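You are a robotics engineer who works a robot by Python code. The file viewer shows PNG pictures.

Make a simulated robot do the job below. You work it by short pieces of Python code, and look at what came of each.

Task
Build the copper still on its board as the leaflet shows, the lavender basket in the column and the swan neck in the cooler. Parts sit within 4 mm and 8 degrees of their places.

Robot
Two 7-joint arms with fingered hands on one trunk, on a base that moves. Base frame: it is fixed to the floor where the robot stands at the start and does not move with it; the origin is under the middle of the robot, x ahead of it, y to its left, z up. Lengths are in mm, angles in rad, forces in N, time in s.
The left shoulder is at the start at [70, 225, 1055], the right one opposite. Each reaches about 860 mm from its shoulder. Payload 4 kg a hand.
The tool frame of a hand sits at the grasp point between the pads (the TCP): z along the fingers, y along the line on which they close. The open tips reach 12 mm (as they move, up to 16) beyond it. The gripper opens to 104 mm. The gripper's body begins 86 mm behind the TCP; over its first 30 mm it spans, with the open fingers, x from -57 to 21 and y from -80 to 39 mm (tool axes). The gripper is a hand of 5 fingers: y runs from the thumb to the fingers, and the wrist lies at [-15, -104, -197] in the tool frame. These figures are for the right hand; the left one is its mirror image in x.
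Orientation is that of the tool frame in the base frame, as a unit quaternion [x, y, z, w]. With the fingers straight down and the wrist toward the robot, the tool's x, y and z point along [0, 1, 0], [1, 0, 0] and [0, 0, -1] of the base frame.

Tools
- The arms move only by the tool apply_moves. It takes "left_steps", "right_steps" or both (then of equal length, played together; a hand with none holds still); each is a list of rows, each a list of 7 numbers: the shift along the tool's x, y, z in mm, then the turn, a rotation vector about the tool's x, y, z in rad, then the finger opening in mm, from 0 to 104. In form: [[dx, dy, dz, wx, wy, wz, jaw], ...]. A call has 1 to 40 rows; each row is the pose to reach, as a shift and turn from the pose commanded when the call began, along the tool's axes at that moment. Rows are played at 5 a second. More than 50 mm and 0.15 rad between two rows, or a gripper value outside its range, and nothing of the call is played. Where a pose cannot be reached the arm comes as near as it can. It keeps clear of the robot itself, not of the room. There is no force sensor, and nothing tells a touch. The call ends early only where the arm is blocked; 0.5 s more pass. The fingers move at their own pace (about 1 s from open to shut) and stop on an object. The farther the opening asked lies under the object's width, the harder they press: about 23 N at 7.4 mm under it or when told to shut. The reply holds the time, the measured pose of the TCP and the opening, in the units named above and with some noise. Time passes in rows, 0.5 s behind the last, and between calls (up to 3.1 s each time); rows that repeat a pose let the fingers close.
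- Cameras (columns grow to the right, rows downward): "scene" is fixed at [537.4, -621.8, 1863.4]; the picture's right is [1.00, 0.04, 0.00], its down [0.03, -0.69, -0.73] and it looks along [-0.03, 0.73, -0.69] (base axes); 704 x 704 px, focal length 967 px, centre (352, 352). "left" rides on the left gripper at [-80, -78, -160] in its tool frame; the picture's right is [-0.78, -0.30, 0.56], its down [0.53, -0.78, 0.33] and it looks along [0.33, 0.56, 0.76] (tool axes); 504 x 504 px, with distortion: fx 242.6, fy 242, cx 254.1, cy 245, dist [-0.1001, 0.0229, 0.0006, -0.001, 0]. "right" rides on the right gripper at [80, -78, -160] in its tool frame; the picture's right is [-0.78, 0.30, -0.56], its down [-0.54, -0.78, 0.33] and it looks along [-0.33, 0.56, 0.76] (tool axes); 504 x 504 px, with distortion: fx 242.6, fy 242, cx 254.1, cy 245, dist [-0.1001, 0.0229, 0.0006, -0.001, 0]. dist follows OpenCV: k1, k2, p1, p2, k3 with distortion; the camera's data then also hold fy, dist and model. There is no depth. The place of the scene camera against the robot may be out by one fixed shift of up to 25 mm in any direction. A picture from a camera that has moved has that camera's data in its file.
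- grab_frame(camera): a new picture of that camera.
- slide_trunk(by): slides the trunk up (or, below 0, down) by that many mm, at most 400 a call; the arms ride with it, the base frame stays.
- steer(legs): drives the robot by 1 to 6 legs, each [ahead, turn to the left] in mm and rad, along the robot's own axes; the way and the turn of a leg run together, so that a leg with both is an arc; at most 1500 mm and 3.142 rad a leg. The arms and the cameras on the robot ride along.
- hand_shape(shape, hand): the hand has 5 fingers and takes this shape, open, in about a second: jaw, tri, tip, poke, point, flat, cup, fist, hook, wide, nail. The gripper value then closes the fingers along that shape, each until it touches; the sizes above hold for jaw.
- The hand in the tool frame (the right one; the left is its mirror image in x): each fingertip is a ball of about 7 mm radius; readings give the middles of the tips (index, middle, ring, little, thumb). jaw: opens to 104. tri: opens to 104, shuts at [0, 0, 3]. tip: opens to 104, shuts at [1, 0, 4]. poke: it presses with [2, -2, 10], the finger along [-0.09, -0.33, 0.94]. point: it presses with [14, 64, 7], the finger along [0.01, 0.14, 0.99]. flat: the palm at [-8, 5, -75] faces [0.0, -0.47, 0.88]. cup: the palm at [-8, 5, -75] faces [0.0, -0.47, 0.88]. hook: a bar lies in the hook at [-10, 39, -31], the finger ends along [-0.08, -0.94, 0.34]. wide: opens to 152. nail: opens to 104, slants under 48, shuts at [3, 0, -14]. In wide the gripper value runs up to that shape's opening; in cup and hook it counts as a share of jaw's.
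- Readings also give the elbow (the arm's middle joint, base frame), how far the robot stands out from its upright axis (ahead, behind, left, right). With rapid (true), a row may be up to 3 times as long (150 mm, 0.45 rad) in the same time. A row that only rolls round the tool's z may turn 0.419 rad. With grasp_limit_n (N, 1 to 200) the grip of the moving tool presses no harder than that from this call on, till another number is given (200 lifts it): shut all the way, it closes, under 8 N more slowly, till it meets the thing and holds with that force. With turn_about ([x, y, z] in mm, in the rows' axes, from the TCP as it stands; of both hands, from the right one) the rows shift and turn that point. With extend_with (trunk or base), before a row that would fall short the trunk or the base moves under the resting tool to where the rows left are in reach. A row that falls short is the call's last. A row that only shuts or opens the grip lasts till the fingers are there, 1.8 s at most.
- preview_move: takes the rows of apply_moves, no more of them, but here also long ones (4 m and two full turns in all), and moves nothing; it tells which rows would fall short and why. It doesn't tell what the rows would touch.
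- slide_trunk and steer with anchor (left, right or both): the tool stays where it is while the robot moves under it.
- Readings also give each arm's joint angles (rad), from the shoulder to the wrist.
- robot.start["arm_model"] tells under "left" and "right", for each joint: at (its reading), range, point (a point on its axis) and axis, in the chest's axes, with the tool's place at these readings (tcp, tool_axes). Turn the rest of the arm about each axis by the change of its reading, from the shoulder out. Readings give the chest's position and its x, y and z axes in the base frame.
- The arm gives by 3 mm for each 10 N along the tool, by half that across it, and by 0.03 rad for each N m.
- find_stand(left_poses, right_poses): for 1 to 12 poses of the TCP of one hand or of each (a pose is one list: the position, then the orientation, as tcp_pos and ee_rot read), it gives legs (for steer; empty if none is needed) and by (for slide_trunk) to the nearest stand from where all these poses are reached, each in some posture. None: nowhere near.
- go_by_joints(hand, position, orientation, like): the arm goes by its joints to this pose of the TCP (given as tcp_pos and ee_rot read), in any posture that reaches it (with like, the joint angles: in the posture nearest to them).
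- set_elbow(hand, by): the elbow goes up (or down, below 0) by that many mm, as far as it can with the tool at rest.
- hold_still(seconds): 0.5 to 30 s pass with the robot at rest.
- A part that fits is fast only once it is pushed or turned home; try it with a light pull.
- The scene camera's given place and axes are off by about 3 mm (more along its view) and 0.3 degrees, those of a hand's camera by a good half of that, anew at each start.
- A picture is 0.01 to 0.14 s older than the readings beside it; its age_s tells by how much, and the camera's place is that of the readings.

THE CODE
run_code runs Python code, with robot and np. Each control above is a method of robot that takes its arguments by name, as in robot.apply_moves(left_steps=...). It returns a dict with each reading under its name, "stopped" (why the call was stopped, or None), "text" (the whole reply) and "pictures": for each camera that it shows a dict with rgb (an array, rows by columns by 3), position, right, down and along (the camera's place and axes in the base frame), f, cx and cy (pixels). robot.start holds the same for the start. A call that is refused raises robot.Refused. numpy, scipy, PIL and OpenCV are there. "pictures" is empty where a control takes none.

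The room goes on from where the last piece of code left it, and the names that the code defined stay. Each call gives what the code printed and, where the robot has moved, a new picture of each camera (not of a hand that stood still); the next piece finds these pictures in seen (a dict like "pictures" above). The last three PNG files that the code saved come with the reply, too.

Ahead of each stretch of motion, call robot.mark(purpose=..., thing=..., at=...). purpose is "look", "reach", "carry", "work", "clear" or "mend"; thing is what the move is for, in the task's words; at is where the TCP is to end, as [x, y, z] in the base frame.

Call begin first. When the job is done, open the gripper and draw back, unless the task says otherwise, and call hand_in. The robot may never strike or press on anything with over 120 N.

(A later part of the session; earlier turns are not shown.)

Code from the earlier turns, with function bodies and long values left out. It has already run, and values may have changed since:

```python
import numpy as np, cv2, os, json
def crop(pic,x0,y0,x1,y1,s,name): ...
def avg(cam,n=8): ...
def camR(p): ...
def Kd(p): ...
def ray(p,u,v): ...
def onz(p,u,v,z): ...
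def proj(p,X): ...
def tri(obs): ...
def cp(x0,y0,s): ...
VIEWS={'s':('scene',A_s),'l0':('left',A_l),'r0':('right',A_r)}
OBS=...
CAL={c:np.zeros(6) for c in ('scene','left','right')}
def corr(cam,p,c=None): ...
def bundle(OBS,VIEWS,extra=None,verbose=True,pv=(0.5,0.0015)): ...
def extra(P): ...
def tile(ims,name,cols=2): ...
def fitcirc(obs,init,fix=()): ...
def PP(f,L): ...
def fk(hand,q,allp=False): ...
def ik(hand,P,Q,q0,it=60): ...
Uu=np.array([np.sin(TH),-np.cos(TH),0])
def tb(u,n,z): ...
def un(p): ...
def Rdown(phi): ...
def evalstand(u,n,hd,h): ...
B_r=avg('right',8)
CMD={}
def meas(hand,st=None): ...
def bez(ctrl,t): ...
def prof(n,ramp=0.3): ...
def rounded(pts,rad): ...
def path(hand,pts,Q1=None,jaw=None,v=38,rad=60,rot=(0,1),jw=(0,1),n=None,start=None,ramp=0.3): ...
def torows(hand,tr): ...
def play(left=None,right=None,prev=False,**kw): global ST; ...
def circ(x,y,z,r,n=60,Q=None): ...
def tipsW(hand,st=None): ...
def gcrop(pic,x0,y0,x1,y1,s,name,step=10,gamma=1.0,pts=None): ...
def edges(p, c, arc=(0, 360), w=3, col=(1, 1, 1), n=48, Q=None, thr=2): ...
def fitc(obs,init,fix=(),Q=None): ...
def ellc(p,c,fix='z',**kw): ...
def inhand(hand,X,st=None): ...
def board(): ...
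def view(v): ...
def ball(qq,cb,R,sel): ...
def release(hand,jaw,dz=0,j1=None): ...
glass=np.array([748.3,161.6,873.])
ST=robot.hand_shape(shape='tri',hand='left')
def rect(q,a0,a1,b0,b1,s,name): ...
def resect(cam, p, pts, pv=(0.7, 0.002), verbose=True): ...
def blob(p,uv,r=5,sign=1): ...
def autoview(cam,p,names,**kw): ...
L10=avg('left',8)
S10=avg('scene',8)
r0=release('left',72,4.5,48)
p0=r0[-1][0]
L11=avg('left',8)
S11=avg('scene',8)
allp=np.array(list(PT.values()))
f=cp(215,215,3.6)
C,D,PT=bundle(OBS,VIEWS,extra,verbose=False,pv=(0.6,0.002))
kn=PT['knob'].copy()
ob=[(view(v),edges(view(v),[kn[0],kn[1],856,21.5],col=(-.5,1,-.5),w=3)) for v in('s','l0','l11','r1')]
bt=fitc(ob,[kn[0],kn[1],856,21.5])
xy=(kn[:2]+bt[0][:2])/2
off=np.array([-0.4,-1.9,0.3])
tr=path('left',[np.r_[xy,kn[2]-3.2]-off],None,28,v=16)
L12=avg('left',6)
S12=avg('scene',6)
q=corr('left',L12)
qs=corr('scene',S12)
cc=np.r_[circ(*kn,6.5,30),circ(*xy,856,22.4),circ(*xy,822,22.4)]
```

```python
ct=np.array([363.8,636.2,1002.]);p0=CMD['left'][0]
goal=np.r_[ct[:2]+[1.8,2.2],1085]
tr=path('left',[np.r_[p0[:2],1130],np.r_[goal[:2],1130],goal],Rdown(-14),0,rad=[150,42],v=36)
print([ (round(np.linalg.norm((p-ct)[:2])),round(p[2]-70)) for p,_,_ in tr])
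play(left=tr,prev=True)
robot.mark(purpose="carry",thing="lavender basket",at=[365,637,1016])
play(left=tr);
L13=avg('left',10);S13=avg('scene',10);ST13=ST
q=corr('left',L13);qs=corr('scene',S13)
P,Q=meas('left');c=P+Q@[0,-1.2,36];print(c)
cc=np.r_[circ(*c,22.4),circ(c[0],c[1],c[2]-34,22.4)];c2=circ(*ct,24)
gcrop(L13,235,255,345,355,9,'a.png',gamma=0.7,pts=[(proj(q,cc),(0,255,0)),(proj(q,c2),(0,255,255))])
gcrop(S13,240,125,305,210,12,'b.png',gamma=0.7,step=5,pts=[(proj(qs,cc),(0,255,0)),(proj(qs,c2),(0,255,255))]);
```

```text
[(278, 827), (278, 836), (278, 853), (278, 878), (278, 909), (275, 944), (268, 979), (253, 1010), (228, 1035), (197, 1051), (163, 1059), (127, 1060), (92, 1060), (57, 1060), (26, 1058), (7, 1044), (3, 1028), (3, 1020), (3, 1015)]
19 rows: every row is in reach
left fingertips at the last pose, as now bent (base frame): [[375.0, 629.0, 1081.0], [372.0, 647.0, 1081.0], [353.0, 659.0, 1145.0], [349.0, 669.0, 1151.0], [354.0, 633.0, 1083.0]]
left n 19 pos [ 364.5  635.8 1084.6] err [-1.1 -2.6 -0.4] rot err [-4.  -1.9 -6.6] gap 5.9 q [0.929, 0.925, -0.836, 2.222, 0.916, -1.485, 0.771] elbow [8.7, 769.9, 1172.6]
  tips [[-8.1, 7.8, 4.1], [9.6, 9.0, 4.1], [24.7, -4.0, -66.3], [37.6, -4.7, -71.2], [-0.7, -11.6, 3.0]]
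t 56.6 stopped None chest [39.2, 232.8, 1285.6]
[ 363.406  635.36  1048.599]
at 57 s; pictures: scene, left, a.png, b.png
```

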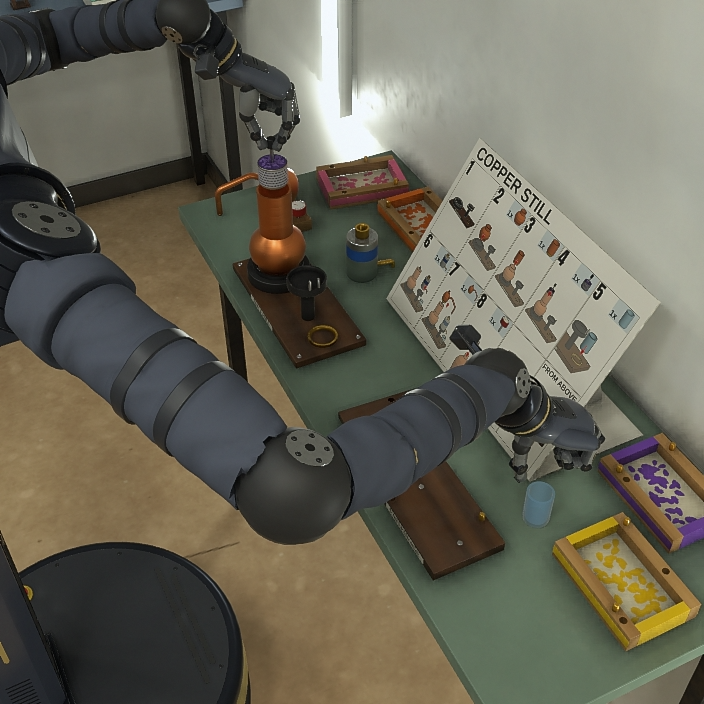

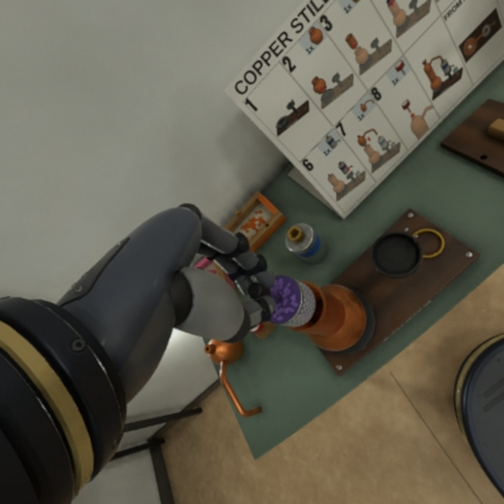

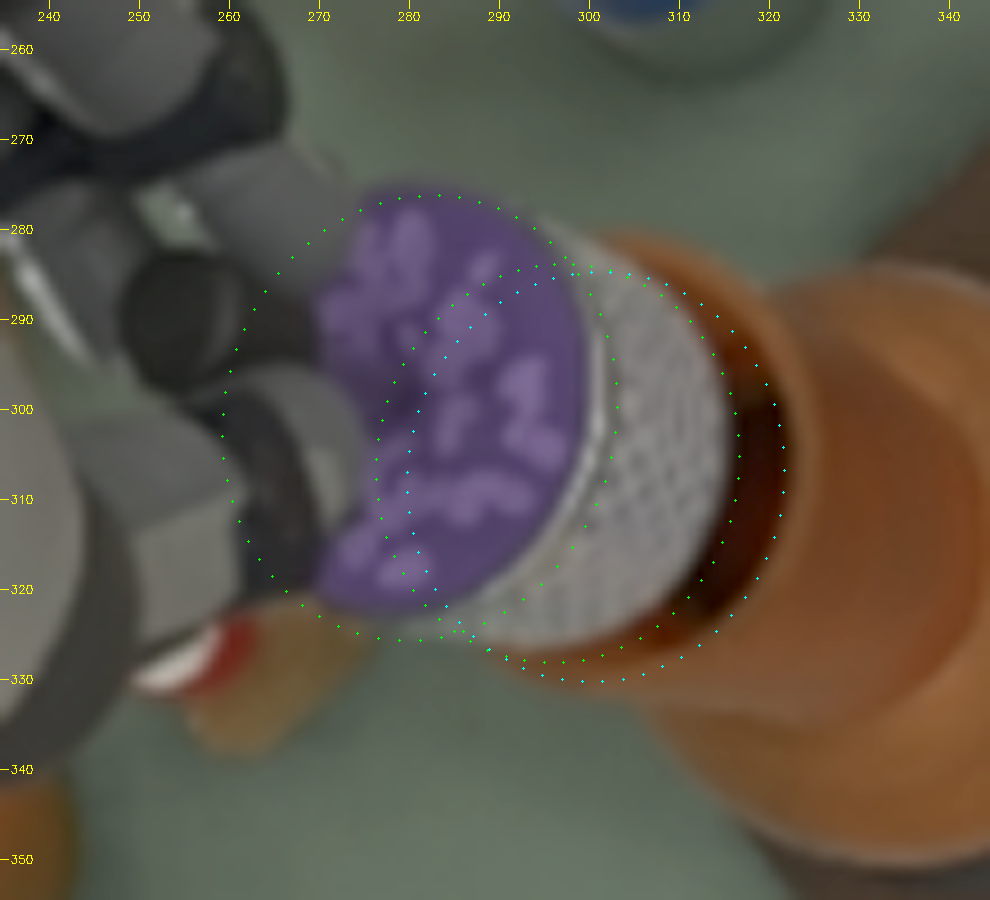

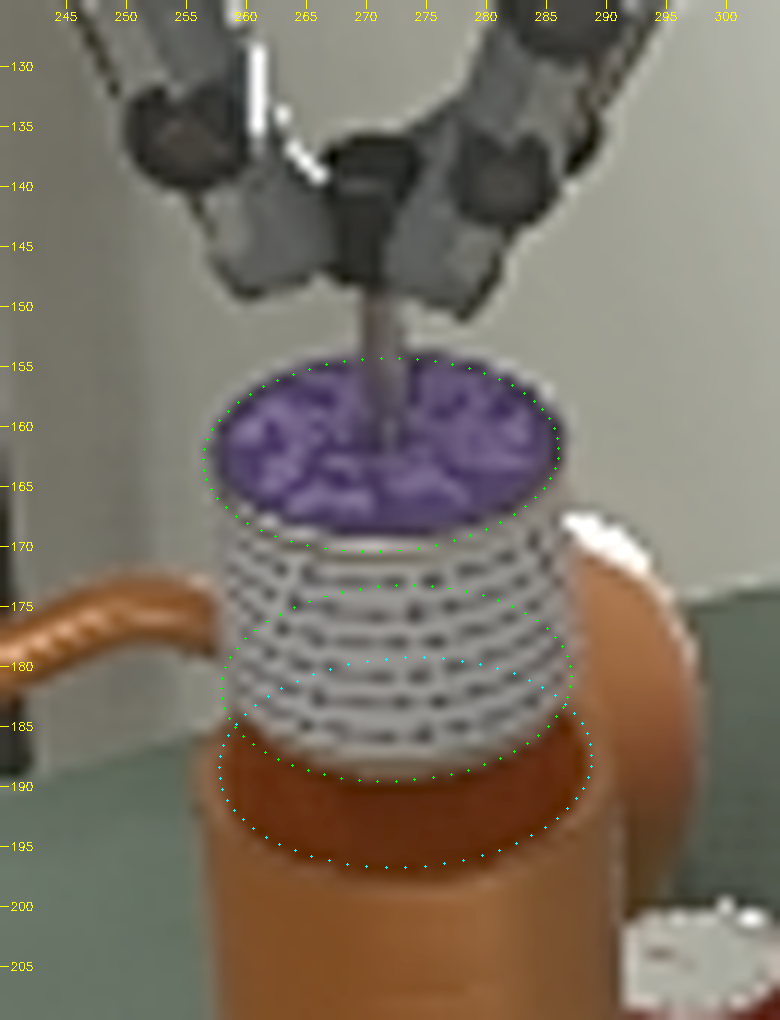

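```python
q=resect('left',L13,autoview('left',L13,['scA','scB','scC']))
def E(p,c,sel=lambda p:True,**kw): return [x for x in edges(p,c,**kw) if sel(x)]
e1=E(q,[*ct,24],lambda p:p[0]>303,col=(0,1,.5),w=2.5,n=120,thr=3);e2=E(qs,[*ct,24],lambda p:p[1]>186,col=(0,1,0),w=2,n=120,thr=3)
print('col L',fitc([(q,e1)],[*ct,24],'zr'),'S',fitc([(qs,e2)],[*ct,24],'zr'));m=fitc([(q,e1),(qs,e2)],[*ct,24],'r');print('col',m)
c=np.array([364,636.5,1048.6])
e1=E(q,[*c,21.4],lambda p:p[0]>276,col=(-.5,1,-.5),w=3,n=90);e2=E(qs,[*c,21.4],col=(-.5,1,-.5),w=2.5,n=90)
t_=fitc([(q,e1),(qs,e2)],[*c,21.4]);print('top',t_)
zb=t_[0][2]-33.6
e1=E(q,[c[0],c[1],zb,22.4],lambda p:p[0]>300 or p[1]>324,col=(.5,0,-1),w=3,n=120,thr=3);e2=E(qs,[c[0],c[1],zb,22.4],lambda p:p[1]>183,col=(.5,0,-1),w=2,n=120,thr=3)
print('bot L',fitc([(q,e1)],[c[0],c[1],zb,22.4],'z'),'S',fitc([(qs,e2)],[c[0],c[1],zb,22.4],'z'));print('bot',fitc([(q,e1),(qs,e2)],[c[0],c[1],zb,22.4]),fitc([(q,e1),(qs,e2)],[c[0],c[1],zb,22.4],'z'))
```

```text
resect [-0.187  0.197  0.064 -1.781 -1.464 -1.193] [-0.2 -0.  -0.  -0.1  0.2  0.3]
col L (array([ 364.89,  635.43, 1002.  ,   24.  ]), 0.07, 51) S (array([ 363.87,  634.08, 1002.  ,   24.  ]), 0.21, 68)
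col (array([ 364.81,  635.8 , 1000.73,   24.  ]), 0.32, 119)
top (array([ 364.6 ,  636.43, 1049.58,   20.96]), 0.19, 139)
bot L (array([ 365.04,  636.98, 1015.98,   22.78]), 0.08, 67) S (array([ 364.42,  637.41, 1015.98,   22.75]), 0.16, 46)
bot (array([ 364.87,  636.72, 1016.44,   22.69]), 0.12, 113) (array([ 364.95,  636.92, 1015.98,   22.7 ]), 0.12, 113)
at 57 s; pictures: none, as the robot has not moved
```

```python
q7=view('l7')
for z in(834,837,840): 
    e=E(q7,[438.9,738.6,z,19],lambda p:284<p[0]<296 and 292<p[1]<318,col=(1,-2,0),w=3,n=120,thr=2);print(z,fitc([(q7,e)],[438.9,738.6,z,19],'xy'))
p0=CMD['left'][0]
tr=path('left',[p0+[-0.1,-1.3,-6],p0+[-0.1,-1.3,-26]],None,0,v=9,rad=5)
play(left=tr);
L14=avg('left',6);S14=avg('scene',6)
tile([gcrop(L14,235,255,345,355,6,None,gamma=0.7),gcrop(S14,240,135,305,210,8,None,gamma=0.7,step=5)],'a.png')
```

```text
834 (array([438.9 , 738.6 , 838.26,  18.93]), 0.07, 32)
837 (array([438.9 , 738.6 , 838.51,  18.81]), 0.08, 33)
840 (array([438.9 , 738.6 , 838.51, -18.8 ]), 0.06, 35)
left n 4 pos [ 366.   636.3 1059.1] err [ 0.5 -0.8  0.1] rot err [-4.  -1.9 -6.6] gap 5.9 q [0.871, 0.93, -0.86, 2.215, 0.855, -1.429, 0.773] elbow [0.8, 768.0, 1162.3]
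  tips [[-8.1, 7.8, 4.1], [9.6, 9.0, 4.1], [24.7, -4.0, -66.3], [37.6, -4.7, -71.2], [-0.7, -11.6, 3.0]]
t 57.7 stopped None chest [39.2, 232.7, 1285.6]
at 58 s; pictures: scene, left, a.png
```

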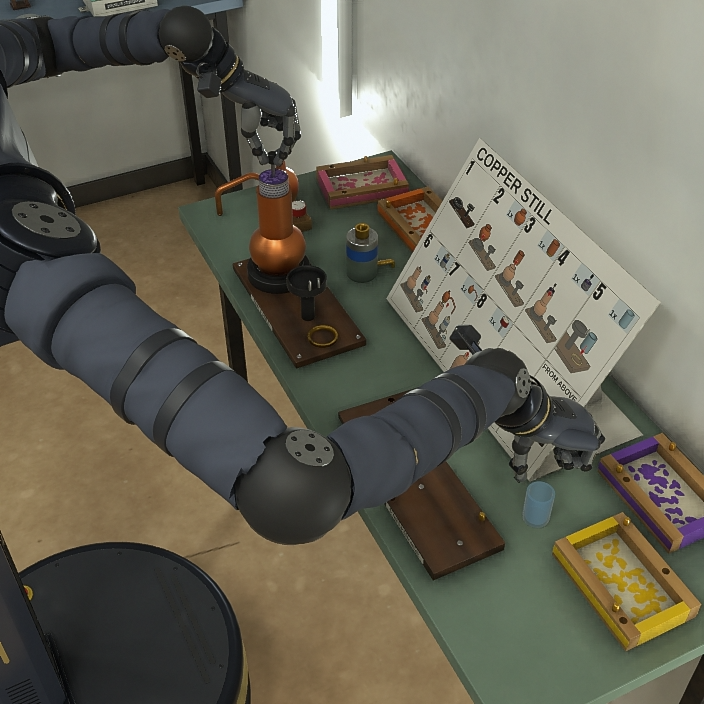

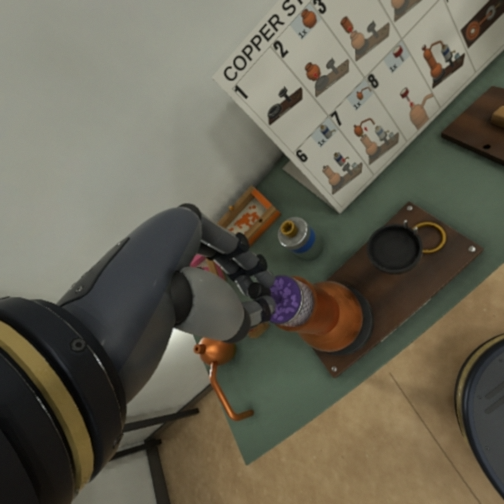

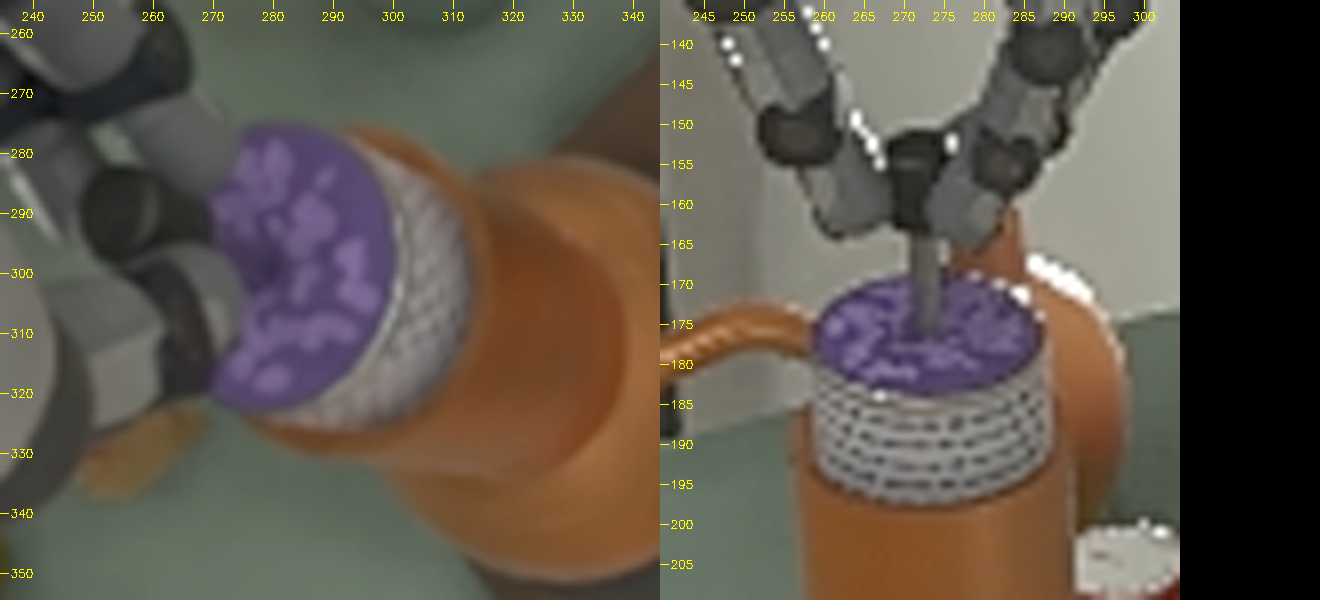

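```python
p0=CMD['left'][0]
tr=path('left',[p0+[-0.3,-0.2,-45]],None,0,v=13)
play(left=tr);
L15=avg('left',6);S15=avg('scene',6)
tile([gcrop(L15,215,245,345,355,5.5,None,gamma=0.7),gcrop(S15,240,150,305,225,8,None,gamma=0.7,step=5)],'a.png')
```

```text
left n 5 pos [ 366.6  634.6 1016.7] err [ 1.4 -2.3  2.7] rot err [-2.1 -6.  -3.8] gap 6.6 q [0.784, 0.941, -0.915, 2.192, 0.749, -1.325, 0.784] elbow [-10.6, 761.6, 1152.9]
  tips [[-8.1, 7.8, 4.1], [9.1, 7.9, 2.8], [24.7, -4.0, -66.3], [37.6, -4.7, -71.2], [-0.7, -11.6, 3.0]]
t 59.2 stopped None chest [39.3, 230.9, 1289.3]
at 59 s; pictures: scene, left, a.png
```

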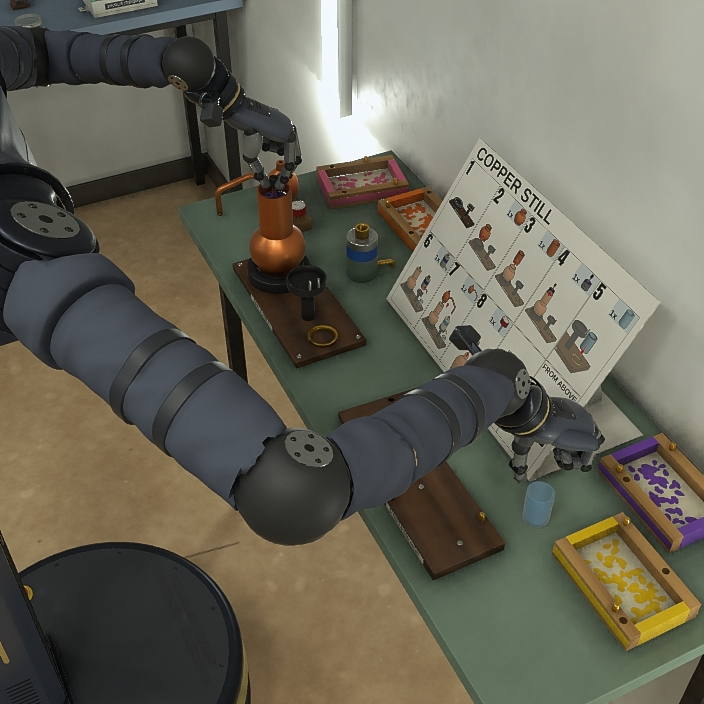

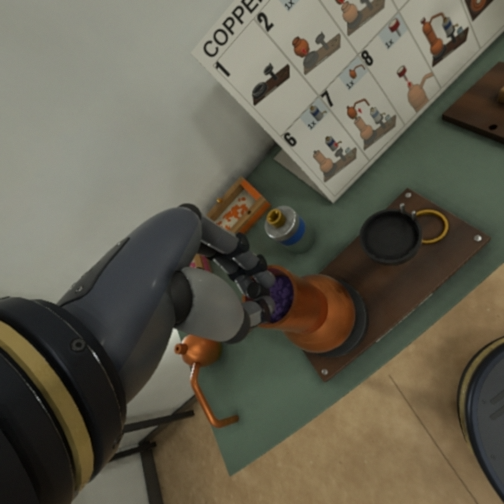

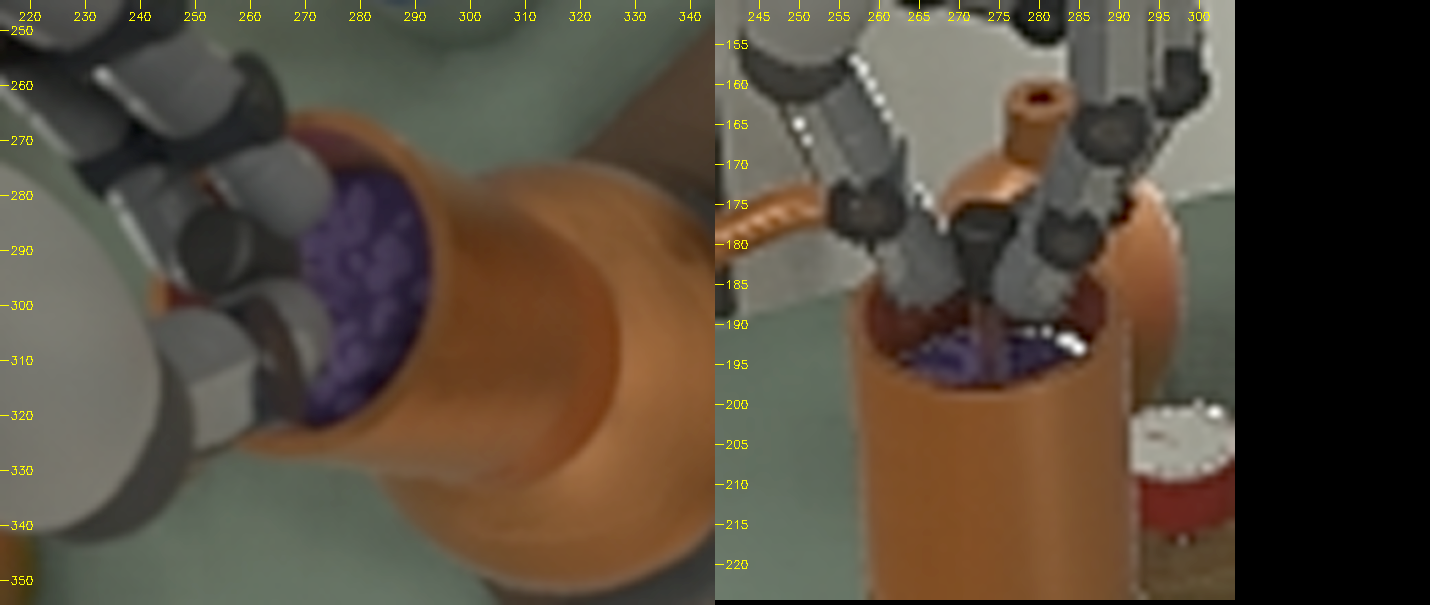

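```python
r0=release('left',22,3,8);p0=r0[-1][0]
wait=tb(-392,690,1105)
tr=r0+path('left',[p0+[0,0,75],wait],Rdown(5),60,rad=45,v=32,rot=(0.25,1),jw=(0.3,1),start=r0[-1])
robot.mark(purpose="clear",thing="lavender basket",at=[float(x) for x in wait.round()])
play(left=tr,grasp_limit_n=200);
S16=avg('scene',8);R16=avg('right',10);L16=avg('left',8)
q=corr('right',R16);qs=corr('scene',S16);allp=np.array(list(PT.values()))
cc=np.r_[circ(*glass,18),circ(glass[0],glass[1],822,18)]
gcrop(R16,140,240,290,440,6,'a.png',gamma=0.8,pts=[(proj(q,allp),(255,0,0)),(proj(q,cc),(0,255,0))])
gcrop(S16,240,160,330,300,7,'b.png',gamma=0.7);
print(CMD['right'][0],meas('right')[0])
```

```text
left n 8 pos [ 416.   672.  1105.5] err [-2.2 -2.5  0.5] rot err [-0.8  2.7  0.7] gap 57.6 q [1.047, 0.744, -0.867, 2.016, 0.764, -1.693, 0.972] elbow [72.0, 759.0, 1171.7]
  tips [[-8.9, 37.6, 3.4], [8.2, 36.9, 4.1], [25.6, -7.1, -56.3], [36.5, -7.4, -62.0], [-0.1, -38.0, 3.3]]
t 61.8 stopped None chest [39.4, 232.6, 1287.3]
[748.3 161.6 928. ] [749.  160.  928.3]
at 62 s; pictures: scene, left, a.png, b.png
```

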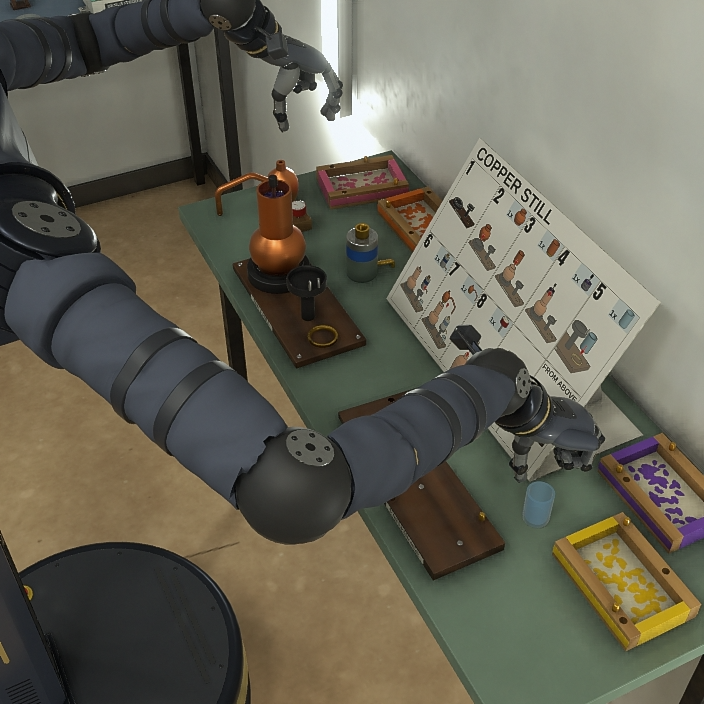

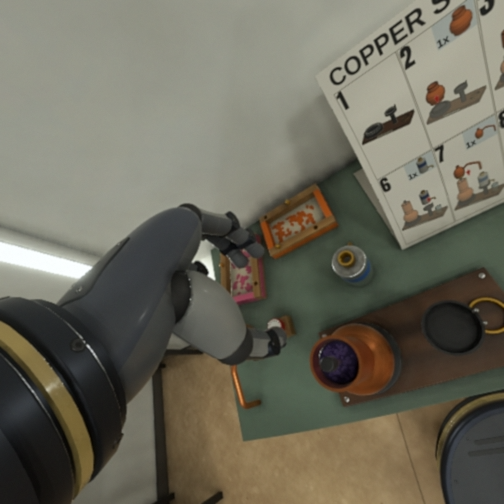

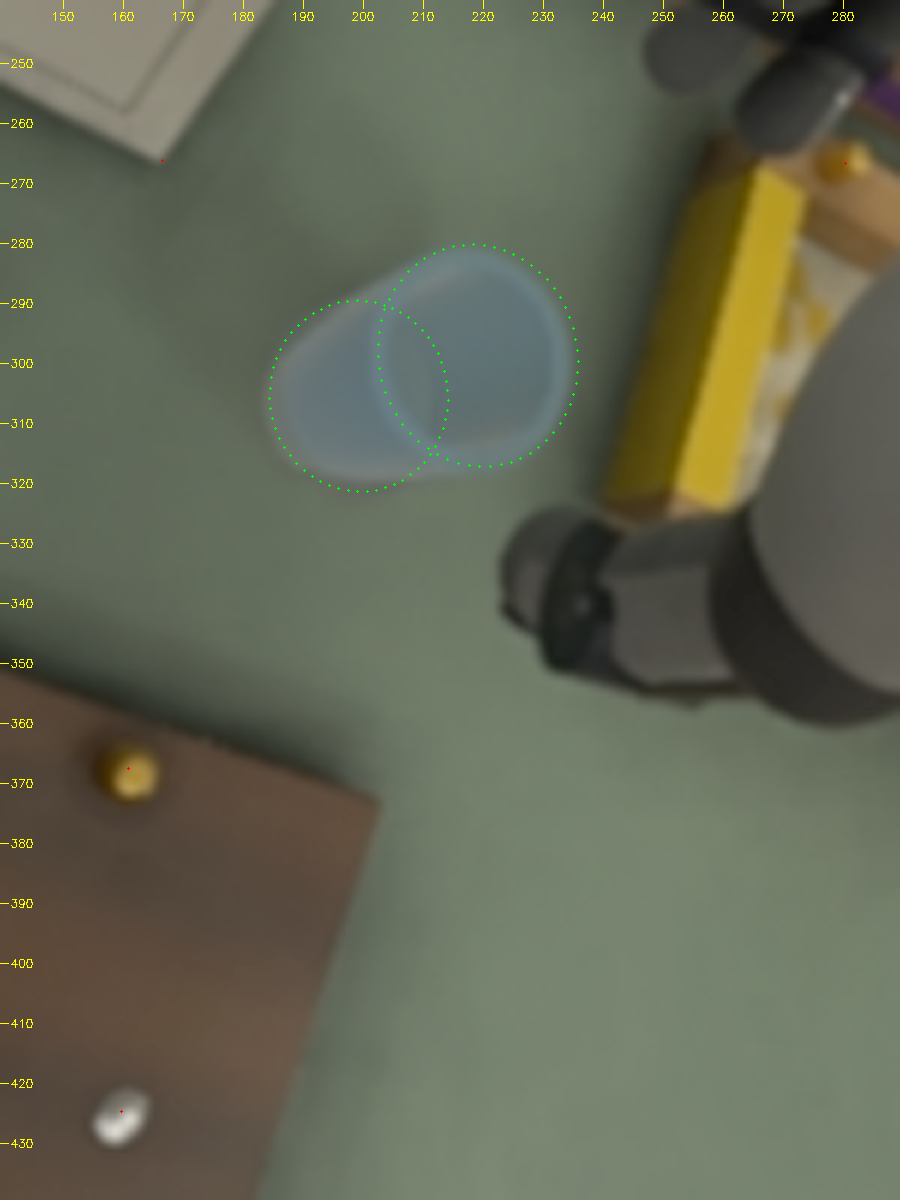

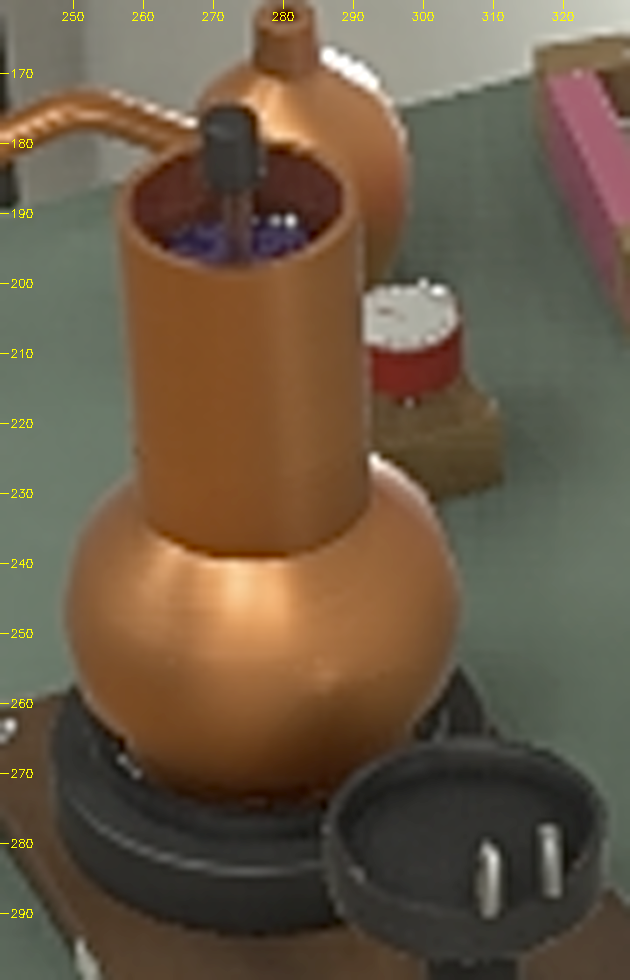

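```python
rg=PT['ring'].copy()
ob=[(view(v),E(view(v),[*rg,23.7],col=(-.5,-.5,1),w=2,n=60,thr=2)) for v in('s','l0','l11','r1')];print('ring outer',fitc(ob,[*rg,23.7]))
ob=[(view(v),E(view(v),[*rg,19],col=(.5,.5,-1),w=2,n=60,thr=2)) for v in('s','l0','l11','r1')];print('ring inner',fitc(ob,[*rg,19]))
robot.mark(purpose="reach",thing="glass",at=[748,162,865])
tr=path('right',[glass+[-0.6,1.2,-8]],None,52,v=20)
tr.append([tr[-1][0],tr[-1][1],0])
play(right=tr,grasp_limit_n=12);
R17=avg('right',8);S17=avg('scene',6);ST17=ST
q=corr('right',R17);qs=corr('scene',S17)
cc=np.r_[circ(*glass,17.7),circ(glass[0],glass[1],822,17.7)]
tile([gcrop(R17,185,240,305,345,6,None,gamma=0.7,pts=[(proj(q,cc),(0,255,0))]),gcrop(S17,505,465,575,540,8,None,gamma=0.7,pts=[(proj(qs,cc),(0,255,0))])],'a.png')
```

```text
ring outer (array([447.02, 481.77, 838.  ,  23.61]), 0.24, 240)
ring inner (array([447.09, 481.45, 836.16,  18.63]), 0.31, 240)
right n 6 pos [748.7 162.6 866.6] err [ 1.  -0.2  1.6] rot err [-4.4  0.5  2.6] gap 28.0 q [0.972, 1.117, -1.447, 1.475, 0.822, -0.613, 0.838] elbow [474.8, -105.0, 1199.8]
  tips [[8.8, 20.2, 3.5], [-9.0, 20.6, 3.3], [-25.0, -6.7, -60.3], [-35.3, -8.5, -65.8], [0.3, -22.8, 2.9]]
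t 64.8 stopped None chest [39.6, 232.6, 1287.3]
at 65 s; pictures: scene, right, a.png
```

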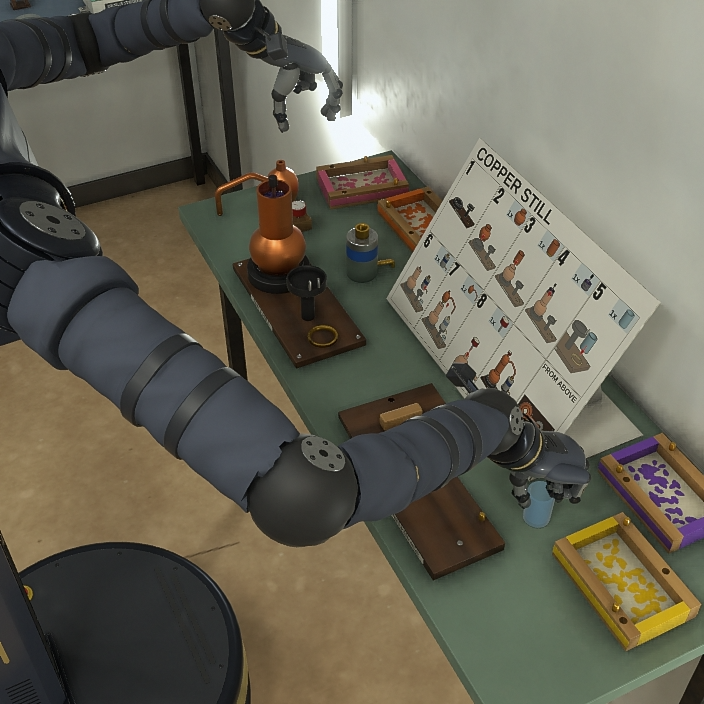

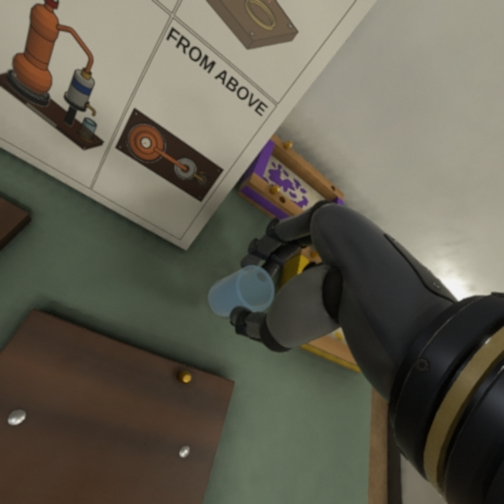

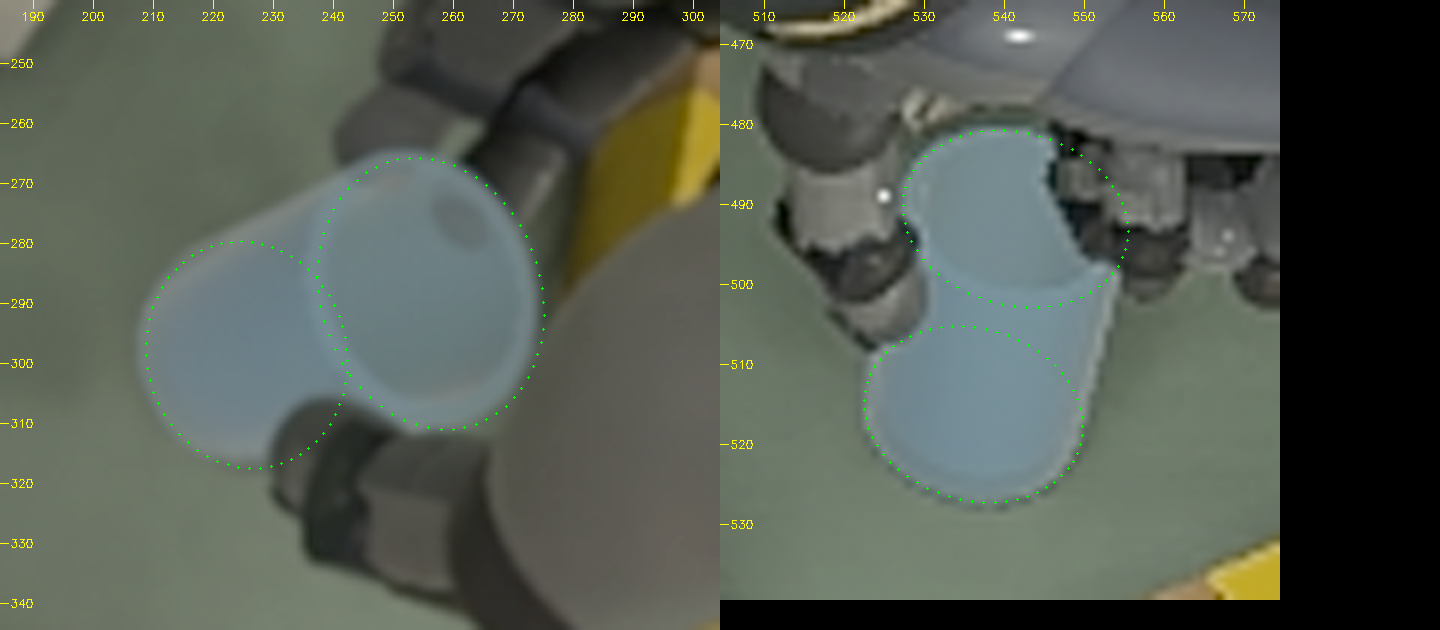

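```python
rg=np.array([447.05,481.6,837.3]);p0=CMD['right'][0]
goal=np.r_[rg[:2]+[0,0.3],892.5]
tr=path('right',[p0+[0,0,55],tb(200,635,955),np.r_[(rg+45*Uu)[:2],950],goal],Rdown(5),0,rad=[35,90,90],v=40,rot=(0.1,0.8))
print([tuple(un(p).round()) for p,_,_ in tr[:9]],[tuple((un(p)-un(rg)).round()) for p,_,_ in tr[-6:]])
play(right=tr,prev=True)
robot.mark(purpose="carry",thing="glass",at=[447,482,878])
play(right=tr);
R18=avg('right',10);S18=avg('scene',8);L18=avg('left',8);ST18=ST
q=corr('right',R18);qs=corr('scene',S18);allp=np.array(list(PT.values()))
P,Q=meas('right');c=P+Q@[0.5,-.5,-6.7];print(c)
cc=np.r_[circ(*c,18),circ(c[0],c[1],c[2]-51,18)];c2=circ(*rg,21.3)
gcrop(R18,175,240,305,345,8,'a.png',gamma=0.7,pts=[(proj(q,cc),(0,255,0)),(proj(q,c2),(255,0,0))]);
```

```text
[(np.float64(215.0), np.float64(734.0), np.float64(870.0)), (np.float64(215.0), np.float64(734.0), np.float64(879.0)), (np.float64(215.0), np.float64(734.0), np.float64(896.0)), (np.float64(213.0), np.float64(723.0), np.float64(918.0)), (np.float64(209.0), np.float64(694.0), np.float64(934.0)), (np.float64(197.0), np.float64(661.0), np.float64(946.0)), (np.float64(166.0), np.float64(641.0), np.float64(952.0)), (np.float64(129.0), np.float64(633.0), np.float64(954.0)), (np.float64(91.0), np.float64(631.0), np.float64(954.0))] [(np.float64(73.0), np.float64(1.0), np.float64(105.0)), (np.float64(42.0), np.float64(1.0), np.float64(92.0)), (np.float64(21.0), np.float64(0.0), np.float64(77.0)), (np.float64(9.0), np.float64(0.0), np.float64(66.0)), (np.float64(3.0), np.float64(0.0), np.float64(59.0)), (np.float64(-0.0), np.float64(0.0), np.float64(55.0))]
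20 rows: every row is in reach
right fingertips at the last pose, as now bent (base frame): [[459.0, 500.0, 889.0], [470.0, 486.0, 889.0], [456.0, 457.0, 953.0], [460.0, 448.0, 959.0], [429.0, 469.0, 890.0]]
right n 20 pos [447.3 481.9 892.9] err [ 0.2 -0.   0.4] rot err [-0.9 -1.8 -1.1] gap 27.5 q [0.977, 0.351, -1.55, 1.834, 0.344, -1.466, 1.478] elbow [488.9, 125.8, 1113.7]
  tips [[8.8, 20.2, 3.5], [-8.8, 19.1, 4.1], [-24.4, -3.9, -66.1], [-37.2, -5.7, -70.7], [1.1, -24.4, 3.2]]
t 69.3 stopped None chest [39.6, 232.9, 1287.3]
[446.595 482.047 899.599]
at 69 s; pictures: scene, right, a.png
```

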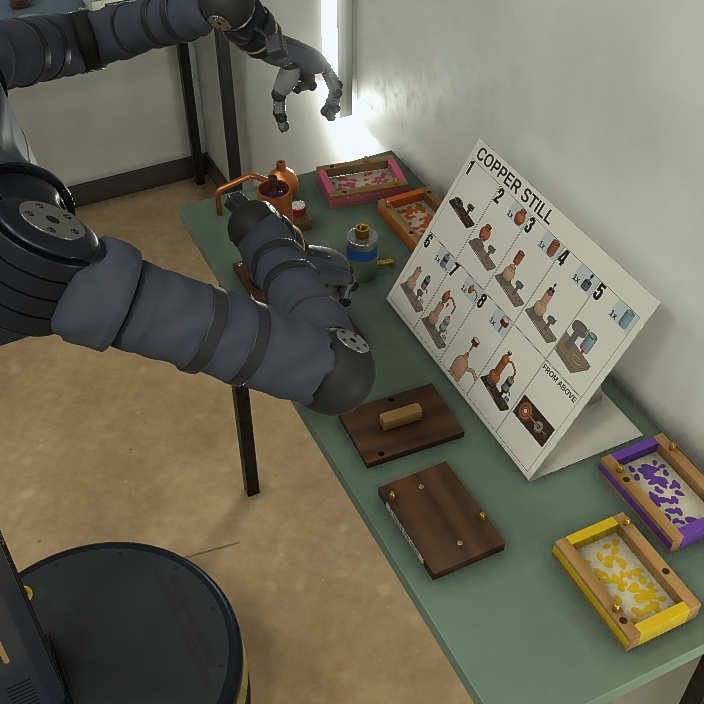

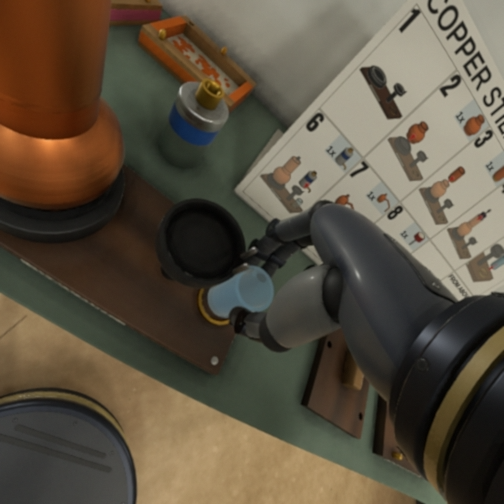

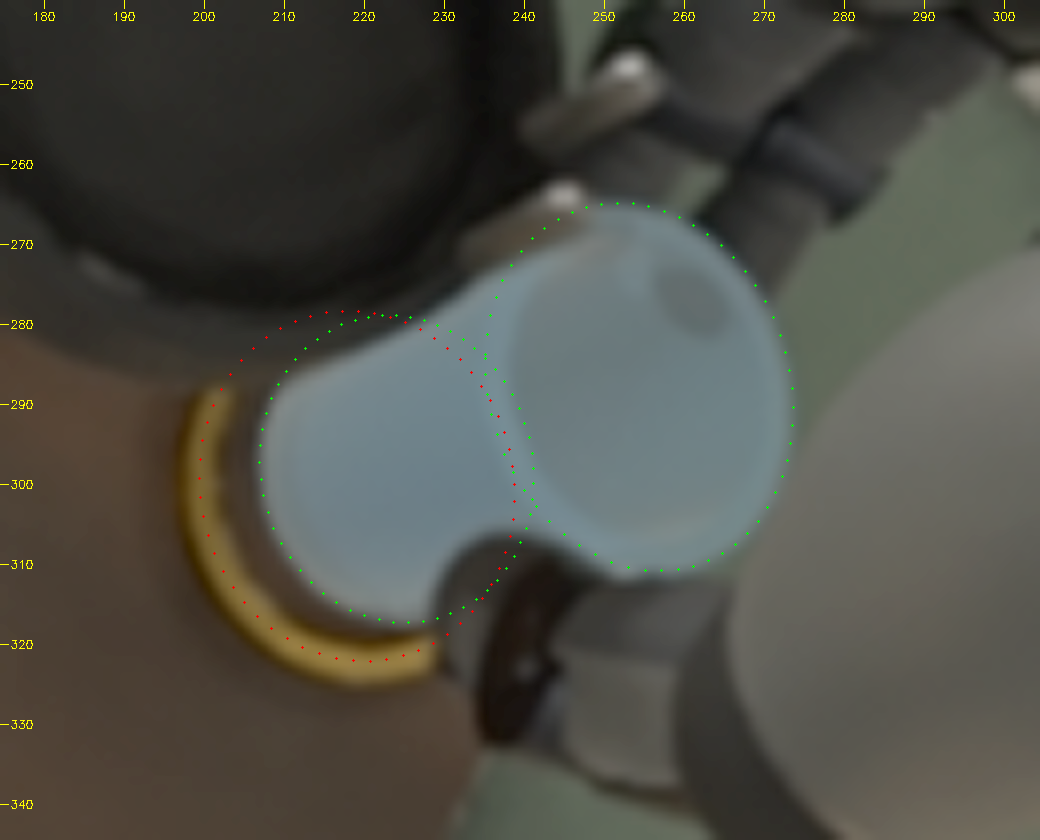

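```python
p0=CMD['right'][0]
tr=path('right',[p0+[0.4,-0.4,-5],p0+[0.4,-0.4,-15.5]],None,0,v=7,rad=4)
play(right=tr);
R19=avg('right',8);L19=avg('left',8)
q=corr('right',R19)
cc=np.r_[circ(rg[0],rg[1],885.2,18)];c2=circ(*rg,21.3)
tile([gcrop(R19,185,240,305,345,6,None,gamma=0.7,pts=[(proj(q,cc),(0,255,0)),(proj(q,c2),(255,0,0))]),gcrop(L19,404,260,504,370,6,None,gamma=0.7)],'a.png')
```

```text
right n 4 pos [449.1 480.1 879.1] err [ 1.7 -1.4  2.1] rot err [ 0.8 -2.7 -1.1] gap 27.9 q [0.955, 0.349, -1.559, 1.805, 0.314, -1.433, 1.48] elbow [485.5, 127.0, 1110.1]
  tips [[8.8, 20.2, 3.5], [-8.8, 19.1, 4.1], [-24.4, -3.9, -66.1], [-37.2, -5.7, -70.7], [-0.4, -24.0, 2.8]]
t 70.6 stopped None chest [38.9, 232.3, 1287.5]
at 71 s; pictures: scene, right, a.png
```

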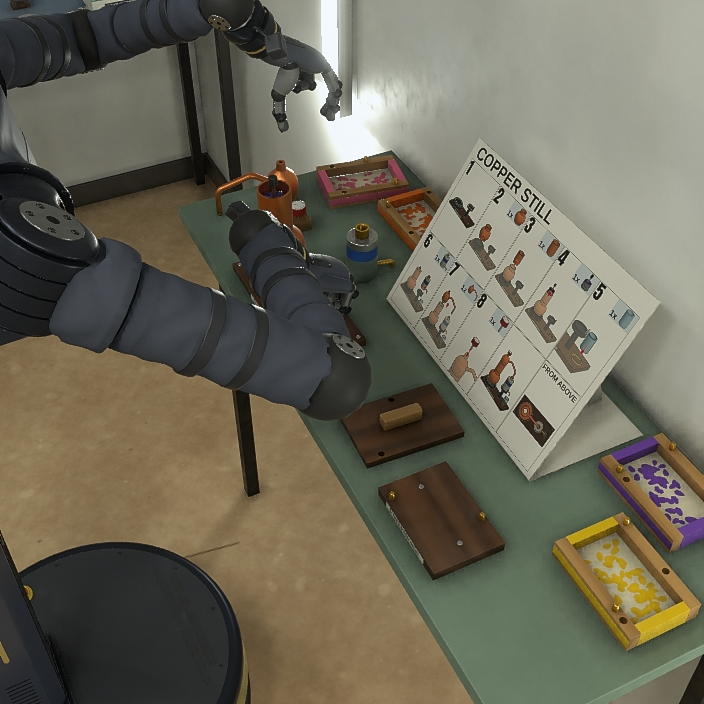

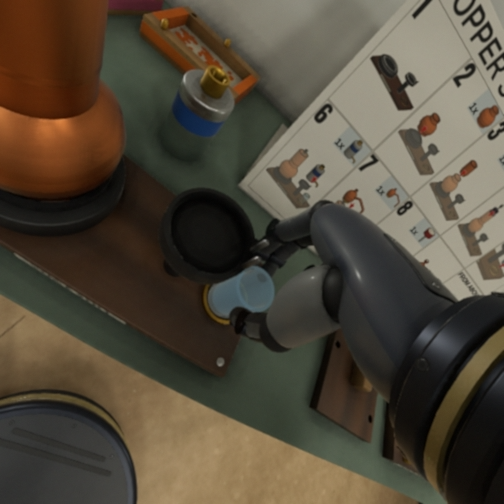

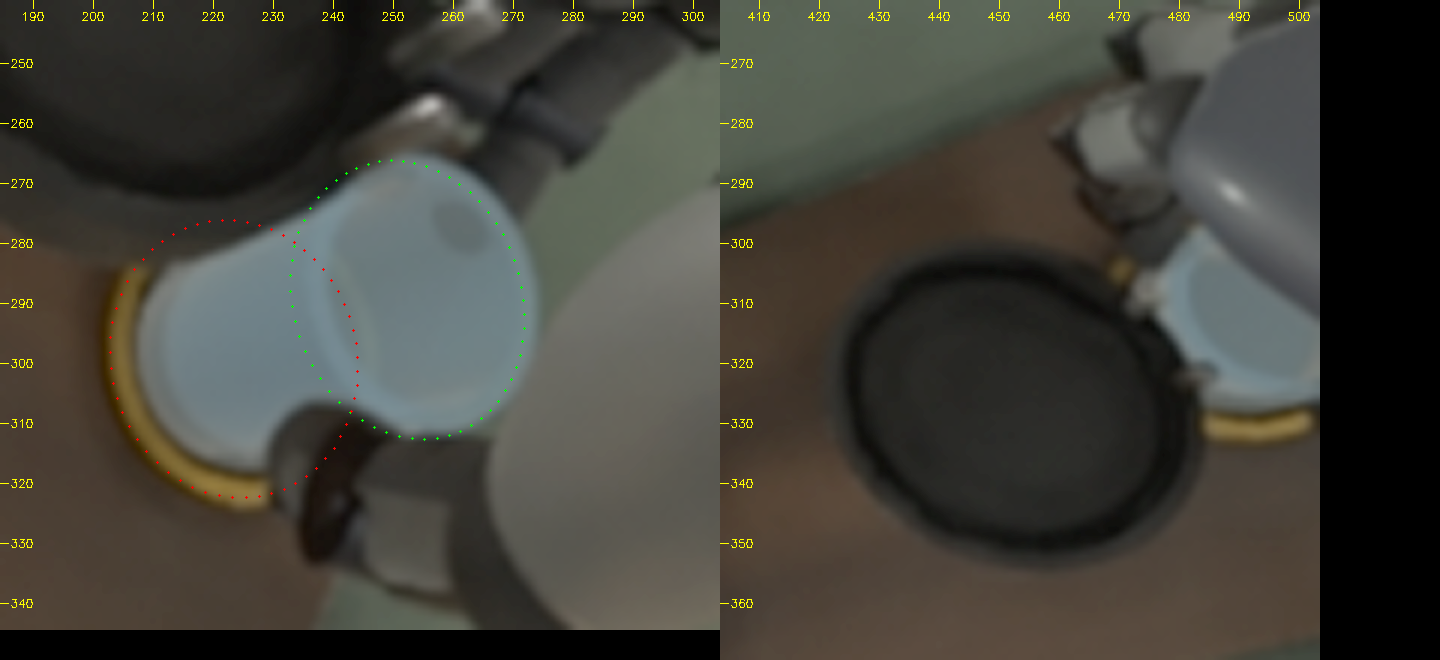

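```python
r0=release('right',52,2,30);p0=r0[-1][0]
park=tb(240,590,975)
tr=r0+path('right',[p0+[0,0,55]+6*Uu,tb(-60,605,985),park],Rdown(-6),70,rad=[32,80],v=46,rot=(0.2,1),jw=(0.3,1),start=r0[-1])
print([tuple(int(x) for x in (un(p)-un(rg)).round()) for p,_,_ in tr[:9]])
robot.mark(purpose="clear",thing="glass",at=[float(x) for x in park.round()])
play(right=tr,grasp_limit_n=200);
S20=avg('scene',8);L20=avg('left',8)
qs=corr('scene',S20)
gcrop(S20,275,215,405,355,8,'a.png',gamma=0.7,pts=[(proj(qs,np.r_[circ(rg[0],rg[1],885.2,18),circ(rg[0],rg[1],834.2,18)]),(0,255,0))])
tile([gcrop(L11,115,355,215,445,7,None,gamma=0.6),gcrop(B_r,20,175,80,230,11,None,gamma=0.6,step=5),gcrop(S20,340,215,405,290,9,None,gamma=0.6,step=5),gcrop(R18,160,65,240,180,6,None,gamma=0.6)],'b.png')
```

```text
[(0, 0, 42), (0, 0, 42), (1, 0, 48), (3, 0, 63), (12, -1, 90), (46, -5, 111), (88, -10, 126), (132, -15, 137), (177, -19, 144)]
right n 17 pos [631.9  72.1 974. ] err [-1.   0.4 -1. ] rot err [3.9 2.2 4.2] gap 68.5 q [0.902, 1.66, -1.344, 2.1, 0.819, -0.696, 0.974] elbow [376.3, -212.2, 1298.1]
  tips [[8.8, 41.8, 3.3], [-9.3, 42.4, 4.7], [-25.6, -6.8, -55.7], [-36.6, -8.5, -62.9], [0.3, -43.4, 3.7]]
t 75.8 stopped None chest [39.3, 232.2, 1287.6]
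at 76 s; pictures: scene, right, a.png, b.png
```

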